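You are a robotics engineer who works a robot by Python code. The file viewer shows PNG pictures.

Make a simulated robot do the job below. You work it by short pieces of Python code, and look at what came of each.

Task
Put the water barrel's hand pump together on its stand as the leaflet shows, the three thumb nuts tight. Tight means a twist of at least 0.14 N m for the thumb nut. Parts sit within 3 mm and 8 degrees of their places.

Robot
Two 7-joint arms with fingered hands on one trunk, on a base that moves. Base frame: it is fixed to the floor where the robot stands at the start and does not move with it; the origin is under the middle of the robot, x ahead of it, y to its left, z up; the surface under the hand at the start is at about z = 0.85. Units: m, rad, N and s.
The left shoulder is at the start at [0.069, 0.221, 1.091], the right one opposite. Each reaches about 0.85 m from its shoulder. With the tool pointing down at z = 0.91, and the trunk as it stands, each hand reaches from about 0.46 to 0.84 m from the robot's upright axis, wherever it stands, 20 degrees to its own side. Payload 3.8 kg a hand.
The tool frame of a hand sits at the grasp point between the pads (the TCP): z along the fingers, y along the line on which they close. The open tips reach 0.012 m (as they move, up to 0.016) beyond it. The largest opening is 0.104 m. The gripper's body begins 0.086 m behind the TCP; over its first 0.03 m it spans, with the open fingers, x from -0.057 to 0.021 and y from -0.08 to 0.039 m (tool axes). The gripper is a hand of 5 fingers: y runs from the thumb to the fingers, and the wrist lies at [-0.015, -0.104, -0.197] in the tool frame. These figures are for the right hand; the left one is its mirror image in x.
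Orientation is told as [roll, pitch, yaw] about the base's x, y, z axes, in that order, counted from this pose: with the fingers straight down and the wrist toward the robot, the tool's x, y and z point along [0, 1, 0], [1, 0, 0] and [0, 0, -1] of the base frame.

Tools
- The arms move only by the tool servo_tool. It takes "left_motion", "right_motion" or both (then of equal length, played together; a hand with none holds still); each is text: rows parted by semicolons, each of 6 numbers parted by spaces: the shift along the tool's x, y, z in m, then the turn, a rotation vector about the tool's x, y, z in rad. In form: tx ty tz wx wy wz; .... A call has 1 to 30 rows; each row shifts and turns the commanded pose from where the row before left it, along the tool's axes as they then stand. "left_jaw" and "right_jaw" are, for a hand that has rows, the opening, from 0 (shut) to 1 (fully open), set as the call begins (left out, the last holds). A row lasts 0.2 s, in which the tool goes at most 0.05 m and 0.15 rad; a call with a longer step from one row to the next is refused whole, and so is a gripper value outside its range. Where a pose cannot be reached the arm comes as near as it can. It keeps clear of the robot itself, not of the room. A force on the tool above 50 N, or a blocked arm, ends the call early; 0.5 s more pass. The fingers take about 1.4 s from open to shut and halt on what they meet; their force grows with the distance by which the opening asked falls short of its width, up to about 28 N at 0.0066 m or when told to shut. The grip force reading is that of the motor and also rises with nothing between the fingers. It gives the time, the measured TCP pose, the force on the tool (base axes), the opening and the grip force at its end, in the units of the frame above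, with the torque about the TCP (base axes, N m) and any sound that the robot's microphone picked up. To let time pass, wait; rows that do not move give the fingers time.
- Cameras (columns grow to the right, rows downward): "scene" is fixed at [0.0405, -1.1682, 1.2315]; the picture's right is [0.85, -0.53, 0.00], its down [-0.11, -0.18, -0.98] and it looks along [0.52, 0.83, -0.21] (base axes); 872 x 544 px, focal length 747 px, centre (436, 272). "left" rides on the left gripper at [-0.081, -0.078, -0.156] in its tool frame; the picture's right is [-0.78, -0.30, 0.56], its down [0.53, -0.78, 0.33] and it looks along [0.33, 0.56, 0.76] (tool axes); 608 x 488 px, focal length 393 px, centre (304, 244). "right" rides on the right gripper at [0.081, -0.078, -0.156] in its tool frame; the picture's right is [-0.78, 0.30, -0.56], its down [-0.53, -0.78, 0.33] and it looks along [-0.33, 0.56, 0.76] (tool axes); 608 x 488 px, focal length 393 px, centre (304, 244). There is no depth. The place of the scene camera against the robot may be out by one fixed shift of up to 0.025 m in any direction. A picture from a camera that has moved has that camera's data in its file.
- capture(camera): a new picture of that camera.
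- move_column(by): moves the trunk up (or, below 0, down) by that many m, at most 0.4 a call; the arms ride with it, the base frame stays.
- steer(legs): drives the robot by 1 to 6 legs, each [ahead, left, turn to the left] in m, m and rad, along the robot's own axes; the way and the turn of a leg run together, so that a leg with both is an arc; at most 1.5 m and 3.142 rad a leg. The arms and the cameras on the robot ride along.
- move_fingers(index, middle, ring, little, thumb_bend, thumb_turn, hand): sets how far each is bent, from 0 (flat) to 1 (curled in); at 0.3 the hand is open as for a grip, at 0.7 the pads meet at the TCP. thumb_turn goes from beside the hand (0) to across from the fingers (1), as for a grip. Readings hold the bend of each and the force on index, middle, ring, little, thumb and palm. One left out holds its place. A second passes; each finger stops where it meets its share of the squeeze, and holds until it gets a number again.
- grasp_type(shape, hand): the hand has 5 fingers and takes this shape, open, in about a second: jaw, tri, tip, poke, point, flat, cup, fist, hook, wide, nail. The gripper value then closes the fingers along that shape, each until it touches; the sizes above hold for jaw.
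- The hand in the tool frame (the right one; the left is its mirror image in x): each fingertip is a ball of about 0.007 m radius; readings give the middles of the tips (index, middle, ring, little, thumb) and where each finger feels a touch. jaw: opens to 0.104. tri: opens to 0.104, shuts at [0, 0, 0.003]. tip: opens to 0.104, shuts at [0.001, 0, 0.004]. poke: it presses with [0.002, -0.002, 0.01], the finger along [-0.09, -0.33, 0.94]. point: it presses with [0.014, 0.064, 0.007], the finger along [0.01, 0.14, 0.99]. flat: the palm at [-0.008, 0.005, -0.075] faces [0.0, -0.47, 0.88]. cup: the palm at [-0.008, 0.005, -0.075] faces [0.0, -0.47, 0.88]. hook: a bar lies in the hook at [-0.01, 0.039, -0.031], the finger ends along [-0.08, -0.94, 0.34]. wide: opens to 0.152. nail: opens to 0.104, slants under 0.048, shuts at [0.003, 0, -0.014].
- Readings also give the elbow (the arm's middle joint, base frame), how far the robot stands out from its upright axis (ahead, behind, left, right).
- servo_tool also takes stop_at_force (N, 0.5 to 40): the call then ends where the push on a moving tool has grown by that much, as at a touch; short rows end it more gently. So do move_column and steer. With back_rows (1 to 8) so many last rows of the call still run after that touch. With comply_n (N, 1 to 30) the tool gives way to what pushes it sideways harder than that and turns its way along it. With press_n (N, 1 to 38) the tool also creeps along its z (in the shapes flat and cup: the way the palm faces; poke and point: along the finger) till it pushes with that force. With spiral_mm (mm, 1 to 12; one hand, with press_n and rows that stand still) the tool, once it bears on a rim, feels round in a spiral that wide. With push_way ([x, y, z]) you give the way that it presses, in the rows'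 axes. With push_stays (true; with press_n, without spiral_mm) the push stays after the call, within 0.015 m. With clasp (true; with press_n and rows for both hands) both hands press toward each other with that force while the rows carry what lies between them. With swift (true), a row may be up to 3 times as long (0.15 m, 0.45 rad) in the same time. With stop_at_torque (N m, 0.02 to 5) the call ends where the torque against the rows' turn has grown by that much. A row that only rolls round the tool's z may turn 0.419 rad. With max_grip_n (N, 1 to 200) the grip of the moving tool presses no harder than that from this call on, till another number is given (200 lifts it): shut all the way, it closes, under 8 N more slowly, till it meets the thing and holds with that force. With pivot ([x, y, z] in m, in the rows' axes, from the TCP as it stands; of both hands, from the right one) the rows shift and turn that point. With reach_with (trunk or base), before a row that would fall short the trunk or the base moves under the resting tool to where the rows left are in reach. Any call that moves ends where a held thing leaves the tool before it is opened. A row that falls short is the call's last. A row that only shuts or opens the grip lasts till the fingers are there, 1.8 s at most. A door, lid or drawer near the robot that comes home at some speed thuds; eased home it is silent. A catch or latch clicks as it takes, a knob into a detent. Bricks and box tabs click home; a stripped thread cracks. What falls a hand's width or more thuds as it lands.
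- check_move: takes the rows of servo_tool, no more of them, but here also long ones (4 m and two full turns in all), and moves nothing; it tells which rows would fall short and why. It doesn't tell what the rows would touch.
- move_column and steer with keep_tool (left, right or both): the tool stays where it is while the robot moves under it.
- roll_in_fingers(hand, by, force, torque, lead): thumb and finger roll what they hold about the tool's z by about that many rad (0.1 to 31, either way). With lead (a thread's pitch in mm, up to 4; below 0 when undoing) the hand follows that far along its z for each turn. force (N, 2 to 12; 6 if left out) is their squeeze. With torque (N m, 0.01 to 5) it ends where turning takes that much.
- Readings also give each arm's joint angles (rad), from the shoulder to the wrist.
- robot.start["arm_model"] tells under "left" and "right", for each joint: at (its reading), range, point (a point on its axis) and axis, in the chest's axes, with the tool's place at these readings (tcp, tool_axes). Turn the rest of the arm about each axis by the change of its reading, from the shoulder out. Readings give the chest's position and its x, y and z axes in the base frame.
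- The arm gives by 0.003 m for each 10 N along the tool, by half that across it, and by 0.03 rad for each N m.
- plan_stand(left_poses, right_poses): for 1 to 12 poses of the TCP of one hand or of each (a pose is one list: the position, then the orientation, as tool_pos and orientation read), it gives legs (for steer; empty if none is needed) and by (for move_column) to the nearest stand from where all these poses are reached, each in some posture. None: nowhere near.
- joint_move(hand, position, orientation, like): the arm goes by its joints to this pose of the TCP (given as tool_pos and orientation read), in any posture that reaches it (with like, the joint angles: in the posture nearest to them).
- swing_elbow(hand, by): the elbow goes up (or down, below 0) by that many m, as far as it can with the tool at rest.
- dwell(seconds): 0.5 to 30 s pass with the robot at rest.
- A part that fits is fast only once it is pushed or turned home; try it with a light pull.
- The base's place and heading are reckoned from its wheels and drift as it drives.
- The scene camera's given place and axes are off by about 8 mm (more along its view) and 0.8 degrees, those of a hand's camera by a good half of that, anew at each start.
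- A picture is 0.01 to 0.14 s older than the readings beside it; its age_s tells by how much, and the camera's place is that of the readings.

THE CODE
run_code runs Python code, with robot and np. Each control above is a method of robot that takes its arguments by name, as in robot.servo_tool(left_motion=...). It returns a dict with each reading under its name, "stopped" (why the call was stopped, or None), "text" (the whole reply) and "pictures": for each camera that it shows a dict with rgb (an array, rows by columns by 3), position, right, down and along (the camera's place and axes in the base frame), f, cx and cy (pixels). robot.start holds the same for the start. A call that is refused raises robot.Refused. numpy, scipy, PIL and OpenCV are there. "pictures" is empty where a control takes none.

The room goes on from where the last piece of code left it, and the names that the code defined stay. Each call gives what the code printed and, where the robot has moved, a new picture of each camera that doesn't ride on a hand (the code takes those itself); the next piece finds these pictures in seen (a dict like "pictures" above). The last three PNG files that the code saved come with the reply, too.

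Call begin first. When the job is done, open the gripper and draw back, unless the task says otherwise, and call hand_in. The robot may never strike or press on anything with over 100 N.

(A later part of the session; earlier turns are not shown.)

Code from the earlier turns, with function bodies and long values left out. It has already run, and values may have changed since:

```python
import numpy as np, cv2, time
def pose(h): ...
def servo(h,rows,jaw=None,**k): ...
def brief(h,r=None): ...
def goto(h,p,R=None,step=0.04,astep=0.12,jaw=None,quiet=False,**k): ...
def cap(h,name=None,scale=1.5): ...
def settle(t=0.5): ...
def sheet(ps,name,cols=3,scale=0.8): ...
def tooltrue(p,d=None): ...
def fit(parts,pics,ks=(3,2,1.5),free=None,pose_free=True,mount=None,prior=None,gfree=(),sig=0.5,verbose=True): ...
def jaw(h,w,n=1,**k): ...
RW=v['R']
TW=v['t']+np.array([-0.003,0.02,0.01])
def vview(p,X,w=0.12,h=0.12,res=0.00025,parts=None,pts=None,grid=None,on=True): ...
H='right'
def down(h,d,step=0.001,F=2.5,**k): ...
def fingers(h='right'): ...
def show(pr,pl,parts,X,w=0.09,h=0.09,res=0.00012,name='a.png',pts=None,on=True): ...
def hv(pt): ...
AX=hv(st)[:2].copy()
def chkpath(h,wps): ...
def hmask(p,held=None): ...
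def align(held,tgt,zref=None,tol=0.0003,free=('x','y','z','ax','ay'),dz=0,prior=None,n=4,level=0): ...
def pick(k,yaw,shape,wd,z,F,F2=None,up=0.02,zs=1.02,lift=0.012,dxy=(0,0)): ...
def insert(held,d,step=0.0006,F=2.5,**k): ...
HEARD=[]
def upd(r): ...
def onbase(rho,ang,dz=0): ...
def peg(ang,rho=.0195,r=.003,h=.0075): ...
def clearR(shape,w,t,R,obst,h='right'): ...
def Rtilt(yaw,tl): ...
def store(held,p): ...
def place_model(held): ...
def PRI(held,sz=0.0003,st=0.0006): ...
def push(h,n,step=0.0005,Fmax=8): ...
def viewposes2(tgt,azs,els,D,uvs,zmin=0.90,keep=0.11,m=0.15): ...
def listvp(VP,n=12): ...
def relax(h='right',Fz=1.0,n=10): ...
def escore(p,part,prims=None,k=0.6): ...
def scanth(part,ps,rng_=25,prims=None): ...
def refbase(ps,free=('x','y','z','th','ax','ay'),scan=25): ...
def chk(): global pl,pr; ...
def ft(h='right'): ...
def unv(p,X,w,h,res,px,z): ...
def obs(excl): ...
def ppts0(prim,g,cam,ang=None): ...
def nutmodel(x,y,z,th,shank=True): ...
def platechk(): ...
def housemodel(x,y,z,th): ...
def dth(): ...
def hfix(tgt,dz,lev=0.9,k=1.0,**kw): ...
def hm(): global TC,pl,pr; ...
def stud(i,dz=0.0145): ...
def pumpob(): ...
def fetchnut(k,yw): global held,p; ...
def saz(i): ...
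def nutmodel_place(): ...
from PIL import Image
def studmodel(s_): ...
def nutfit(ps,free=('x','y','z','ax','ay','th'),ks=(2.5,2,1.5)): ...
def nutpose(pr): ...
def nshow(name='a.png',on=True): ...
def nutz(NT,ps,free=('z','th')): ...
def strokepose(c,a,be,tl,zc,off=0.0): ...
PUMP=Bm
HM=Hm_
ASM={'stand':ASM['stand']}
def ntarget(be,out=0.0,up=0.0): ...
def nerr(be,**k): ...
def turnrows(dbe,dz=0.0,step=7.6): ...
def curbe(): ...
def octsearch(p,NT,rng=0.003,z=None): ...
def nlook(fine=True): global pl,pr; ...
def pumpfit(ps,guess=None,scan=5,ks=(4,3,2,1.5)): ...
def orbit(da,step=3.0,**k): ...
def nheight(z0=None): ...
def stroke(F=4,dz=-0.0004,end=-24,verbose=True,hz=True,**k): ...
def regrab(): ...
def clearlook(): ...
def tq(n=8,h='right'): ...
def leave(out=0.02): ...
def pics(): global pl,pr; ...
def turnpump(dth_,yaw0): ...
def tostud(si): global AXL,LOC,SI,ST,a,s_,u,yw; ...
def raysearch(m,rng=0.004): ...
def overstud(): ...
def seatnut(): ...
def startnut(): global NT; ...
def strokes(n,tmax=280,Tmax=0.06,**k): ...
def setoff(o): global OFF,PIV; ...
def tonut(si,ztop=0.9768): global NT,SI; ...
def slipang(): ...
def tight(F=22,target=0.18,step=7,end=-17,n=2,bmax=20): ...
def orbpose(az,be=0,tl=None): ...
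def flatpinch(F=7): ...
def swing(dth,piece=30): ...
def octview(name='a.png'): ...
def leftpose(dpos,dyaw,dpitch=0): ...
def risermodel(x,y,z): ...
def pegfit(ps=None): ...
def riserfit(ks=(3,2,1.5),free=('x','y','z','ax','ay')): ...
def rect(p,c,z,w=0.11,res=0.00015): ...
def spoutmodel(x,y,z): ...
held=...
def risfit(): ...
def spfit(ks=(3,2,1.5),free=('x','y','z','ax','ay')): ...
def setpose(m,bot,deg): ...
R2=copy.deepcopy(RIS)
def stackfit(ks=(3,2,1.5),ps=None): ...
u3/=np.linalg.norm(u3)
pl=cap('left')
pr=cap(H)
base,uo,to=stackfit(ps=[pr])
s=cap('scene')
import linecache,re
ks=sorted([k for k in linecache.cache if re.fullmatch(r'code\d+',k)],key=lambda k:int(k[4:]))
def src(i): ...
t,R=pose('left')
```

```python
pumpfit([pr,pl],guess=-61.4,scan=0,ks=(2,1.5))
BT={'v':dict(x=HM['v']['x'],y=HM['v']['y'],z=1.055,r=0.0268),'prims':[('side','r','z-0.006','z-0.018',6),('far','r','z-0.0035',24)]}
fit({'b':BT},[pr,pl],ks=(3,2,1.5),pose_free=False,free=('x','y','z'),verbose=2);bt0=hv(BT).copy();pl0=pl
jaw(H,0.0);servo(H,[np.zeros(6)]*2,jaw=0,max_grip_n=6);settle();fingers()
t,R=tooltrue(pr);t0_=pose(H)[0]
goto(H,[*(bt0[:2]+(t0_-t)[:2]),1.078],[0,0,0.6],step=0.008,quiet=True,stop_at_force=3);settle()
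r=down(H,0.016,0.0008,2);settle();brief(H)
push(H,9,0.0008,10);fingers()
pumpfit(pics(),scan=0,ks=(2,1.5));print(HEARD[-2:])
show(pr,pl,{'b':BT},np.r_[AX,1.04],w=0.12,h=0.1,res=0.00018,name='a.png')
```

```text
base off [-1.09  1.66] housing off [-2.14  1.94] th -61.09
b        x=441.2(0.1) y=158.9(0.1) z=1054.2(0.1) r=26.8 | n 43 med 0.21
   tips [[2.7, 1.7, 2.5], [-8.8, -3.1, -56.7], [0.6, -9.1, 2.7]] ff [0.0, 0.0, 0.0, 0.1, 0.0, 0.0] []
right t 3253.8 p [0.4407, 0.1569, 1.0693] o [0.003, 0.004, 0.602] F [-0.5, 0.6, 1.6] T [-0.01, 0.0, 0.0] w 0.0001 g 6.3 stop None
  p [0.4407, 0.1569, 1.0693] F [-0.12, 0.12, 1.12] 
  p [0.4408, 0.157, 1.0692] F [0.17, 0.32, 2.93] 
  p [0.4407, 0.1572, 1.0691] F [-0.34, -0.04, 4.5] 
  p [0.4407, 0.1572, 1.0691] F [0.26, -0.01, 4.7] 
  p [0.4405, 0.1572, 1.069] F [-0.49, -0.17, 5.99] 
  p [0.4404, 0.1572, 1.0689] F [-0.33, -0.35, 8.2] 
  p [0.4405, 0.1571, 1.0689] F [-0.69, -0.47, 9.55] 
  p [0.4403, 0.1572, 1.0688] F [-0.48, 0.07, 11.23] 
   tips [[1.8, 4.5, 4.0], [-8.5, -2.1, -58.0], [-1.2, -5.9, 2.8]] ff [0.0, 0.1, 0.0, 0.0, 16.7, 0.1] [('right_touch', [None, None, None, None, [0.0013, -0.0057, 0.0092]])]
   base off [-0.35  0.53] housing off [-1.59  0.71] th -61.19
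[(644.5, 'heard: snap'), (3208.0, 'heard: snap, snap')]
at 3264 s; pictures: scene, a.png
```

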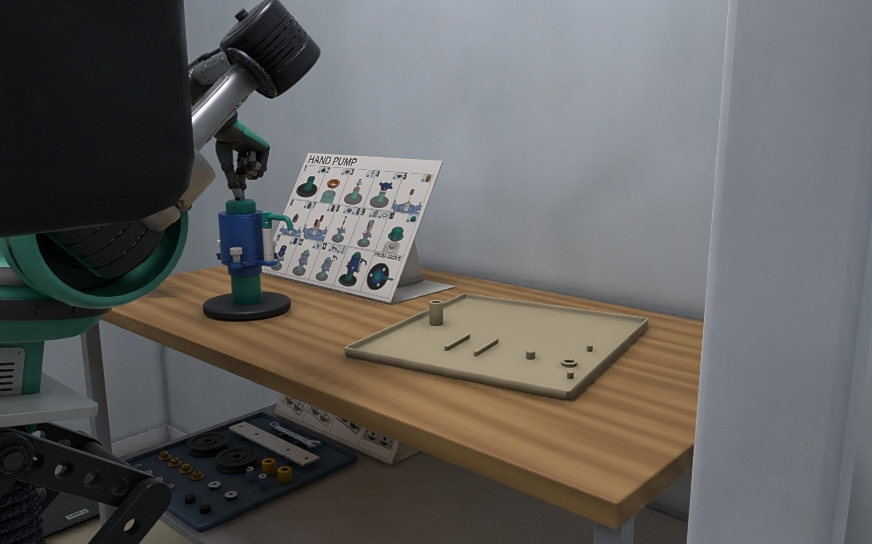

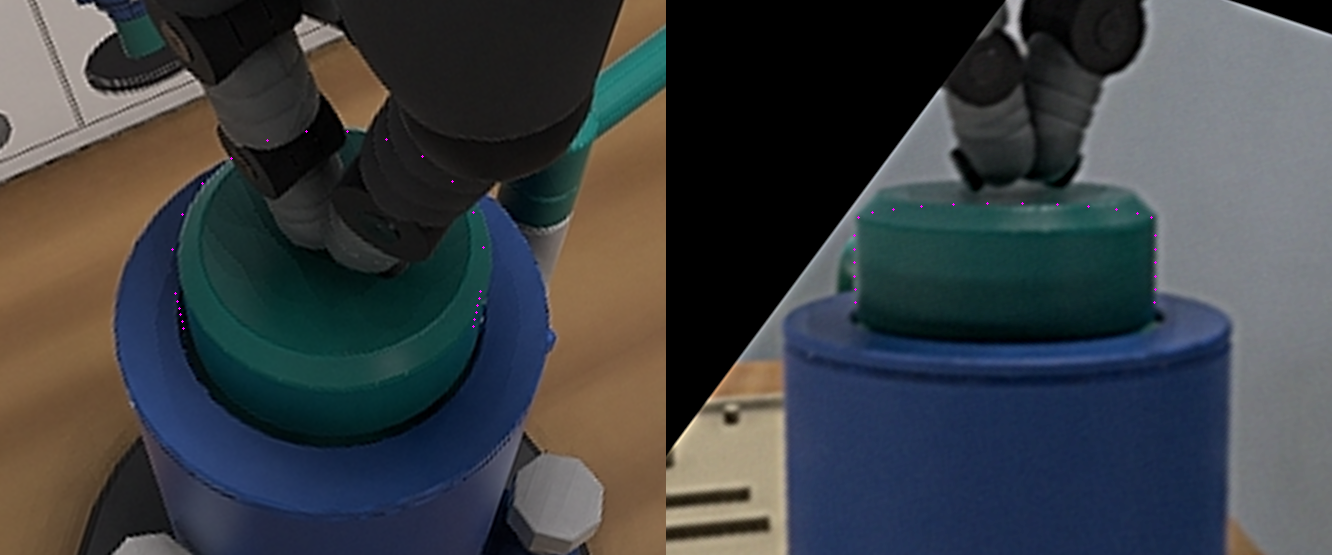

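```python
relax();down(H,-0.008,0.002,None);down(H,-0.025,0.006,None);jaw(H,0.03)
def survey(poses):
    out=[]
    for d_,y_,z_ in poses:
        goto(H,[*(AX+d_),z_],[0,0,y_],step=0.015,astep=0.1,quiet=True);settle()
        pumpfit(pics(),scan=0,ks=(2.5,2,1.5));out.append(np.r_[hv(PUMP)[:2]-AX,hv(HM)[:2]-AX]*1000);print('      d',(pr['d'][:3]*1000).round(1),(pl['d'][:3]*1000).round(1))
    print('mean',np.mean(out,0).round(2),'sd',np.std(out,0).round(2));return np.mean(out,0)
SV=[(np.array([0.03,-0.04]),0.6,1.10),(np.array([0.05,0.0]),1.3,1.10),(np.array([0.0,-0.06]),0.0,1.10),(np.array([0.045,-0.02]),1.0,1.085)]
off=survey(SV)
show(pr,pl,{'h':HM,'p':PUMP,'s':ASM['stand']},np.r_[AX,0.96],w=0.19,h=0.23,res=0.00028,name='a.png')
```

```text
relaxed [0.09, -0.4, 0.33]
   base off [-0.11  0.62] housing off [-1.4   0.77] th -61.05
      d [ 0.3 -0.6 -0. ] [-0.4  0.1 -0.2]
   base off [-0.26  0.56] housing off [-1.37  0.51] th -61.17
      d [ 0.3 -0.3 -0.2] [-0.5  0.1 -0.2]
   base off [-0.1   0.39] housing off [-1.28  0.73] th -61.08
      d [ 0.2  0.1 -0.1] [-0.3  0.1 -0.1]
   base off [-0.01  0.93] housing off [-1.27  0.91] th -61.15
      d [ 0.1 -0.8 -0.2] [-0.6  0.1 -0.2]
mean [-0.12  0.62 -1.33  0.73] sd [0.09 0.19 0.06 0.14]
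at 3284 s; pictures: scene, a.png
```

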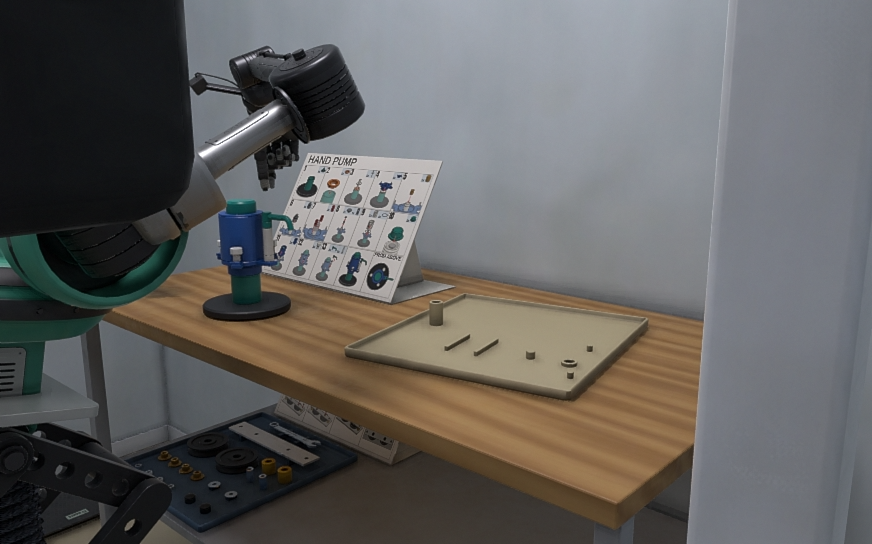

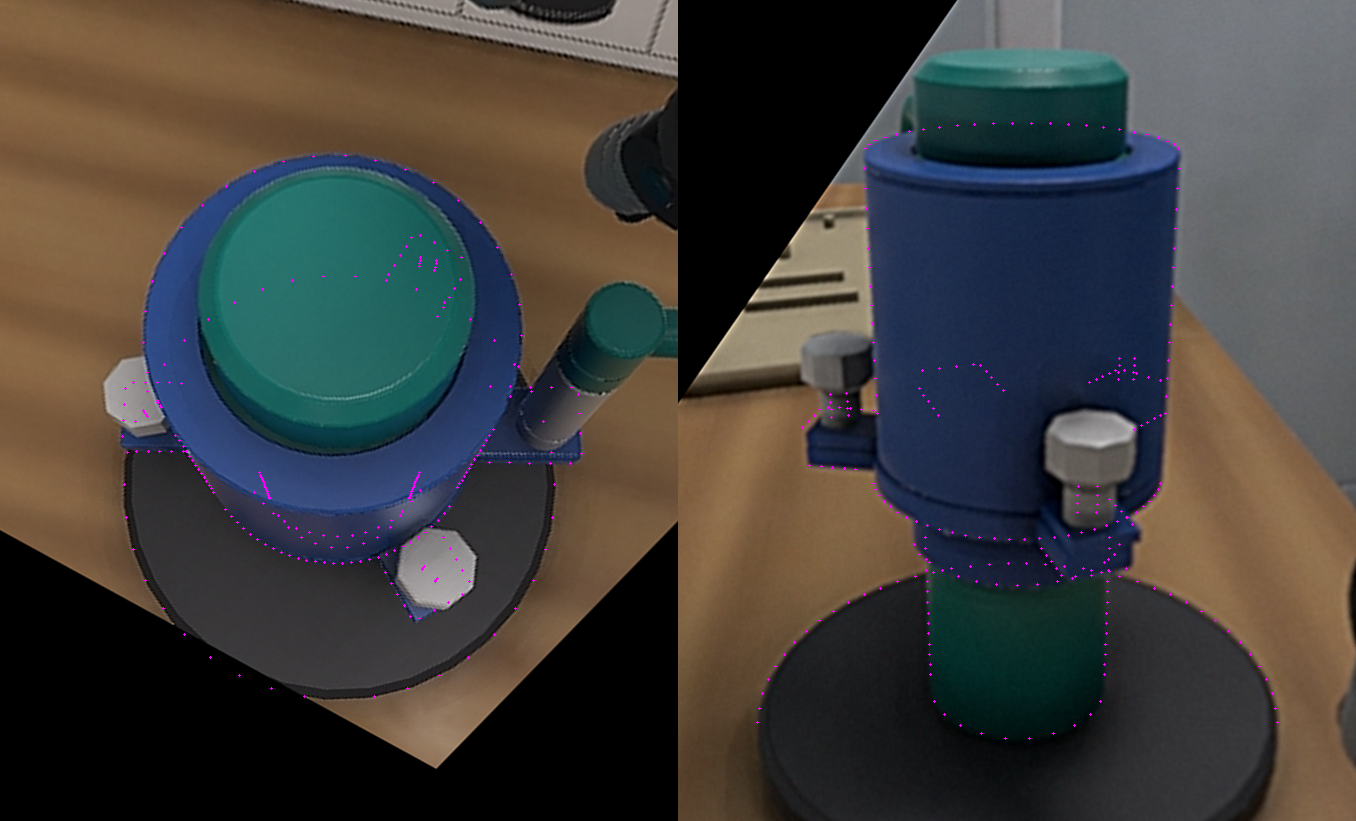

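```python
ims=[]
def nutcheck(si):
    s_=stud(si);N=nutmodel(*s_[:2],0.9769,0,shank=False);N['v'].update(a=0.0097,Hh=0.0105)
    octsearch(pr,N);fit({'n':N},[pr],ks=(1.5,1.2),pose_free=False,free=('x','y','th'),verbose=False)
    a=np.degrees(saz(si));ph=(np.degrees(N['v']['th']/.05)-a-90+22.5)%45-22.5
    print('nut',si+1,'az %.0f phase %.1f'%(a,ph),((hv(N)-s_)*1000).round(1));ims.append(vview(pr,hv(N)-[0,0,.004],0.04,0.04,0.0001,{'n':N}))
for si,d_,y_ in [(0,(0.085,0.0),1.2),(1,(0.0,-0.06),0.0),(2,(0.02,0.05),0.0)]:
    goto(H,[*(AX+d_),1.095],[0,0,y_],step=0.015,astep=0.1,quiet=True);settle()
    pumpfit(pics(),scan=0,ks=(2.5,2,1.5));nutcheck(si)
sheet(ims,'a.png',3,1)
```

```text
base off [-0.22  0.61] housing off [-1.22  0.69] th -61.04
nut 1 az -1 phase 13.5 [-0.5 -0.2 13.9]
   base off [-0.56  1.27] housing off [-1.56  1.69] th -61.33
nut 2 az -121 phase 10.4 [ 0.2  0.2 13.9]
   base off [-0.36  0.59] housing off [-1.31  0.91] th -61.22
nut 3 az 119 phase 10.8 [-0.3 -0.3 13.9]
at 3292 s; pictures: scene, a.png
```

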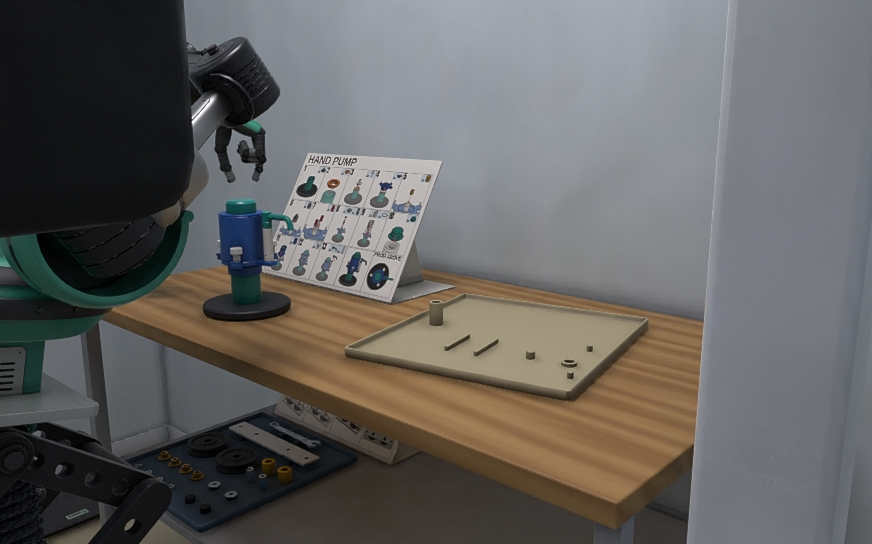

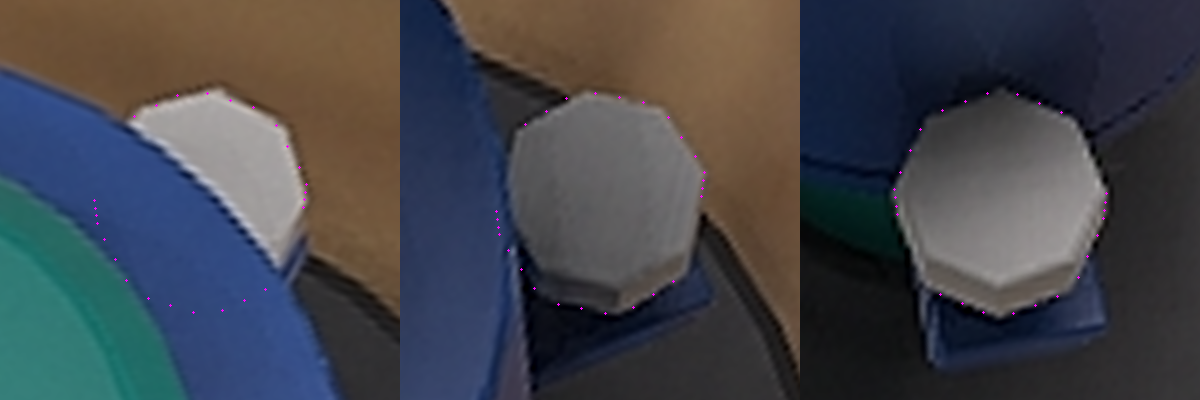

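```python
ims=[]
for d_,y_ in [((0.13,0.02),1.2),((0.14,-0.02),0.9)]:
    goto(H,[*(AX+d_),1.095],[0,0,y_],step=0.015,astep=0.1,quiet=True);settle()
    pumpfit(pics(),scan=0,ks=(2.5,2,1.5));nutcheck(0)
    ims.append(rect(pr,stud(0)[:2],0.9769,w=0.04,res=0.0001))
sheet([im[:399,:399] for im in ims],'a.png',2,1)
```

```text
base off [-0.14  0.43] housing off [-1.32  0.68] th -61.07
nut 1 az -1 phase 0.8 [-0.6 -0.1 13.9]
   base off [-1.17  1.64] housing off [-1.43  1.21] th -61.32
nut 1 az -1 phase 0.2 [ 0.6 -1.  13.9]
at 3297 s; pictures: scene, a.png
```

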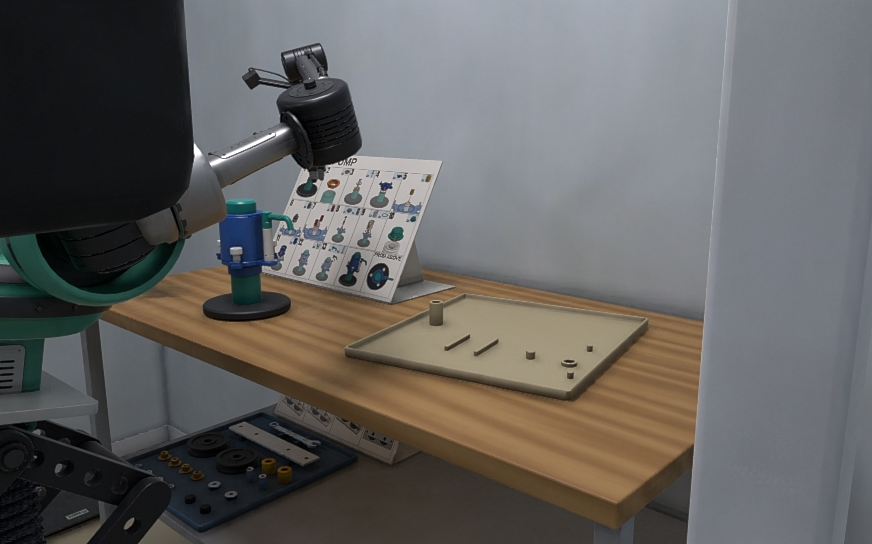

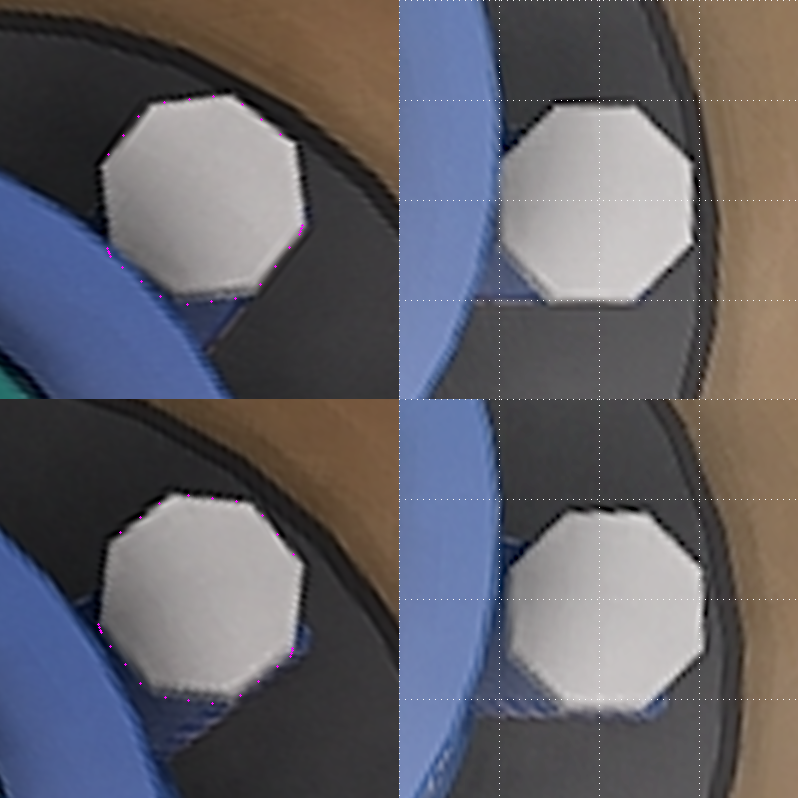

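```python
t,R=pose(H);goto(H,[*t[:2],1.12],R,step=0.015,quiet=True)
goto(H,[0.56,-0.12,1.15],[0,0,0.6],step=0.025,astep=0.1,quiet=True)
print(chkpath('left',[([0.34,0.37,1.06],RW),([0.33,0.42,1.10],RW)]))
goto('left',[0.34,0.37,1.06],RW,step=0.015,quiet=True);goto('left',[0.33,0.42,1.10],RW,step=0.015,quiet=True)
upd(robot.grasp_type(shape='jaw',hand='left'));upd(robot.grasp_type(shape='jaw',hand=H))
servo(H,[np.zeros(6)],jaw=1.0,max_grip_n=200);servo('left',[np.zeros(6)],jaw=1.0)
upd(robot.dwell(seconds=3));brief(H);brief('left');print(HEARD[-2:])
s=cap('scene');Image.fromarray(s['rgb'][180:335,185:320]).resize((810,930),Image.LANCZOS).save('c.png')
Image.fromarray(np.hstack([cap(H)['rgb'],cap('left')['rgb']])).save('a.png')
```

```text
every row is in reach
right t 3310.9 p [0.5604, -0.1202, 1.1485] o [-0.002, 0.004, 0.604] F [-0.8, 0.1, 0.5] T [0.02, -0.04, 0.02] w 0.0978 g 0.1 stop None
left t 3310.9 p [0.3283, 0.4212, 1.0994] o [-0.356, 1.493, 1.426] F [1.0, 0.6, 0.6] T [-0.01, -0.01, 0.0] w 0.102 g 0.0 stop None
[(644.5, 'heard: snap'), (3208.0, 'heard: snap, snap')]
at 3314 s; pictures: scene, c.png, a.png
```

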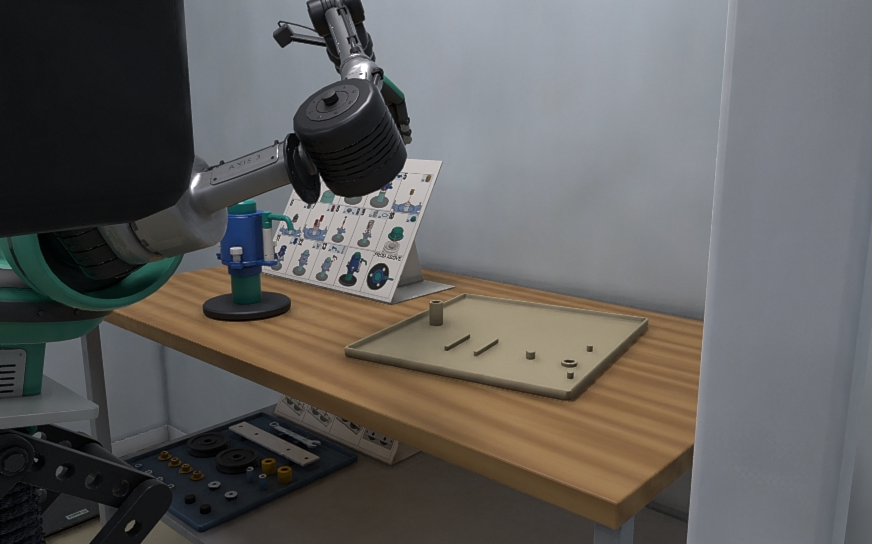

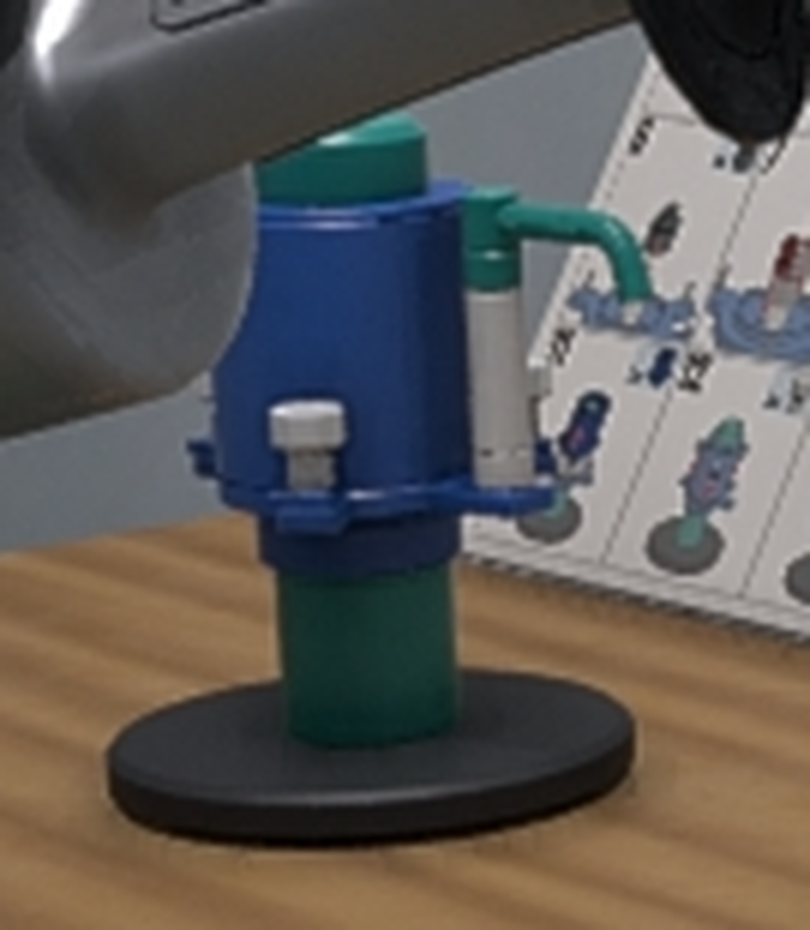

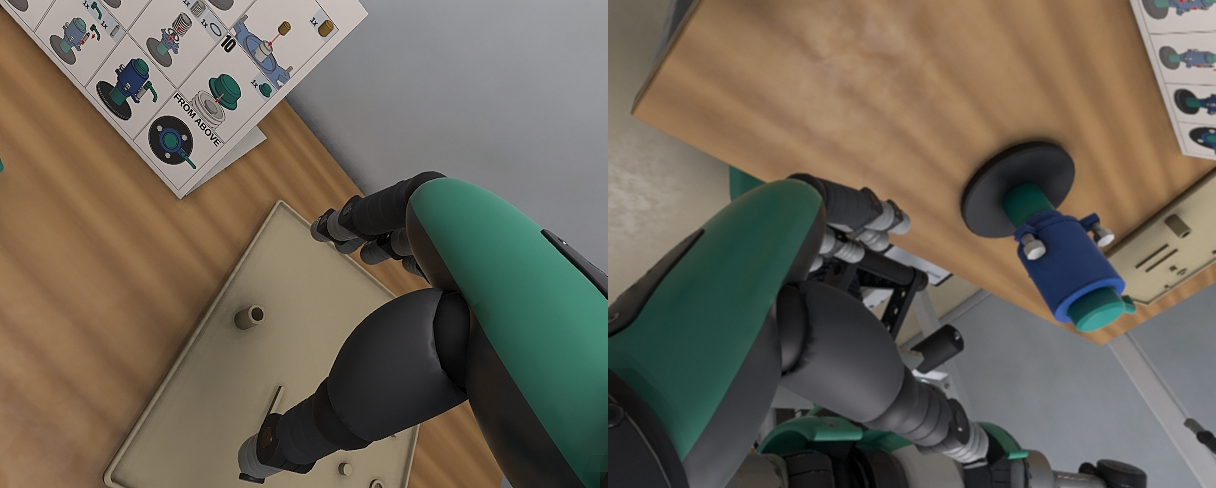

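Request:
hand_in()

```text
Handed in.
```

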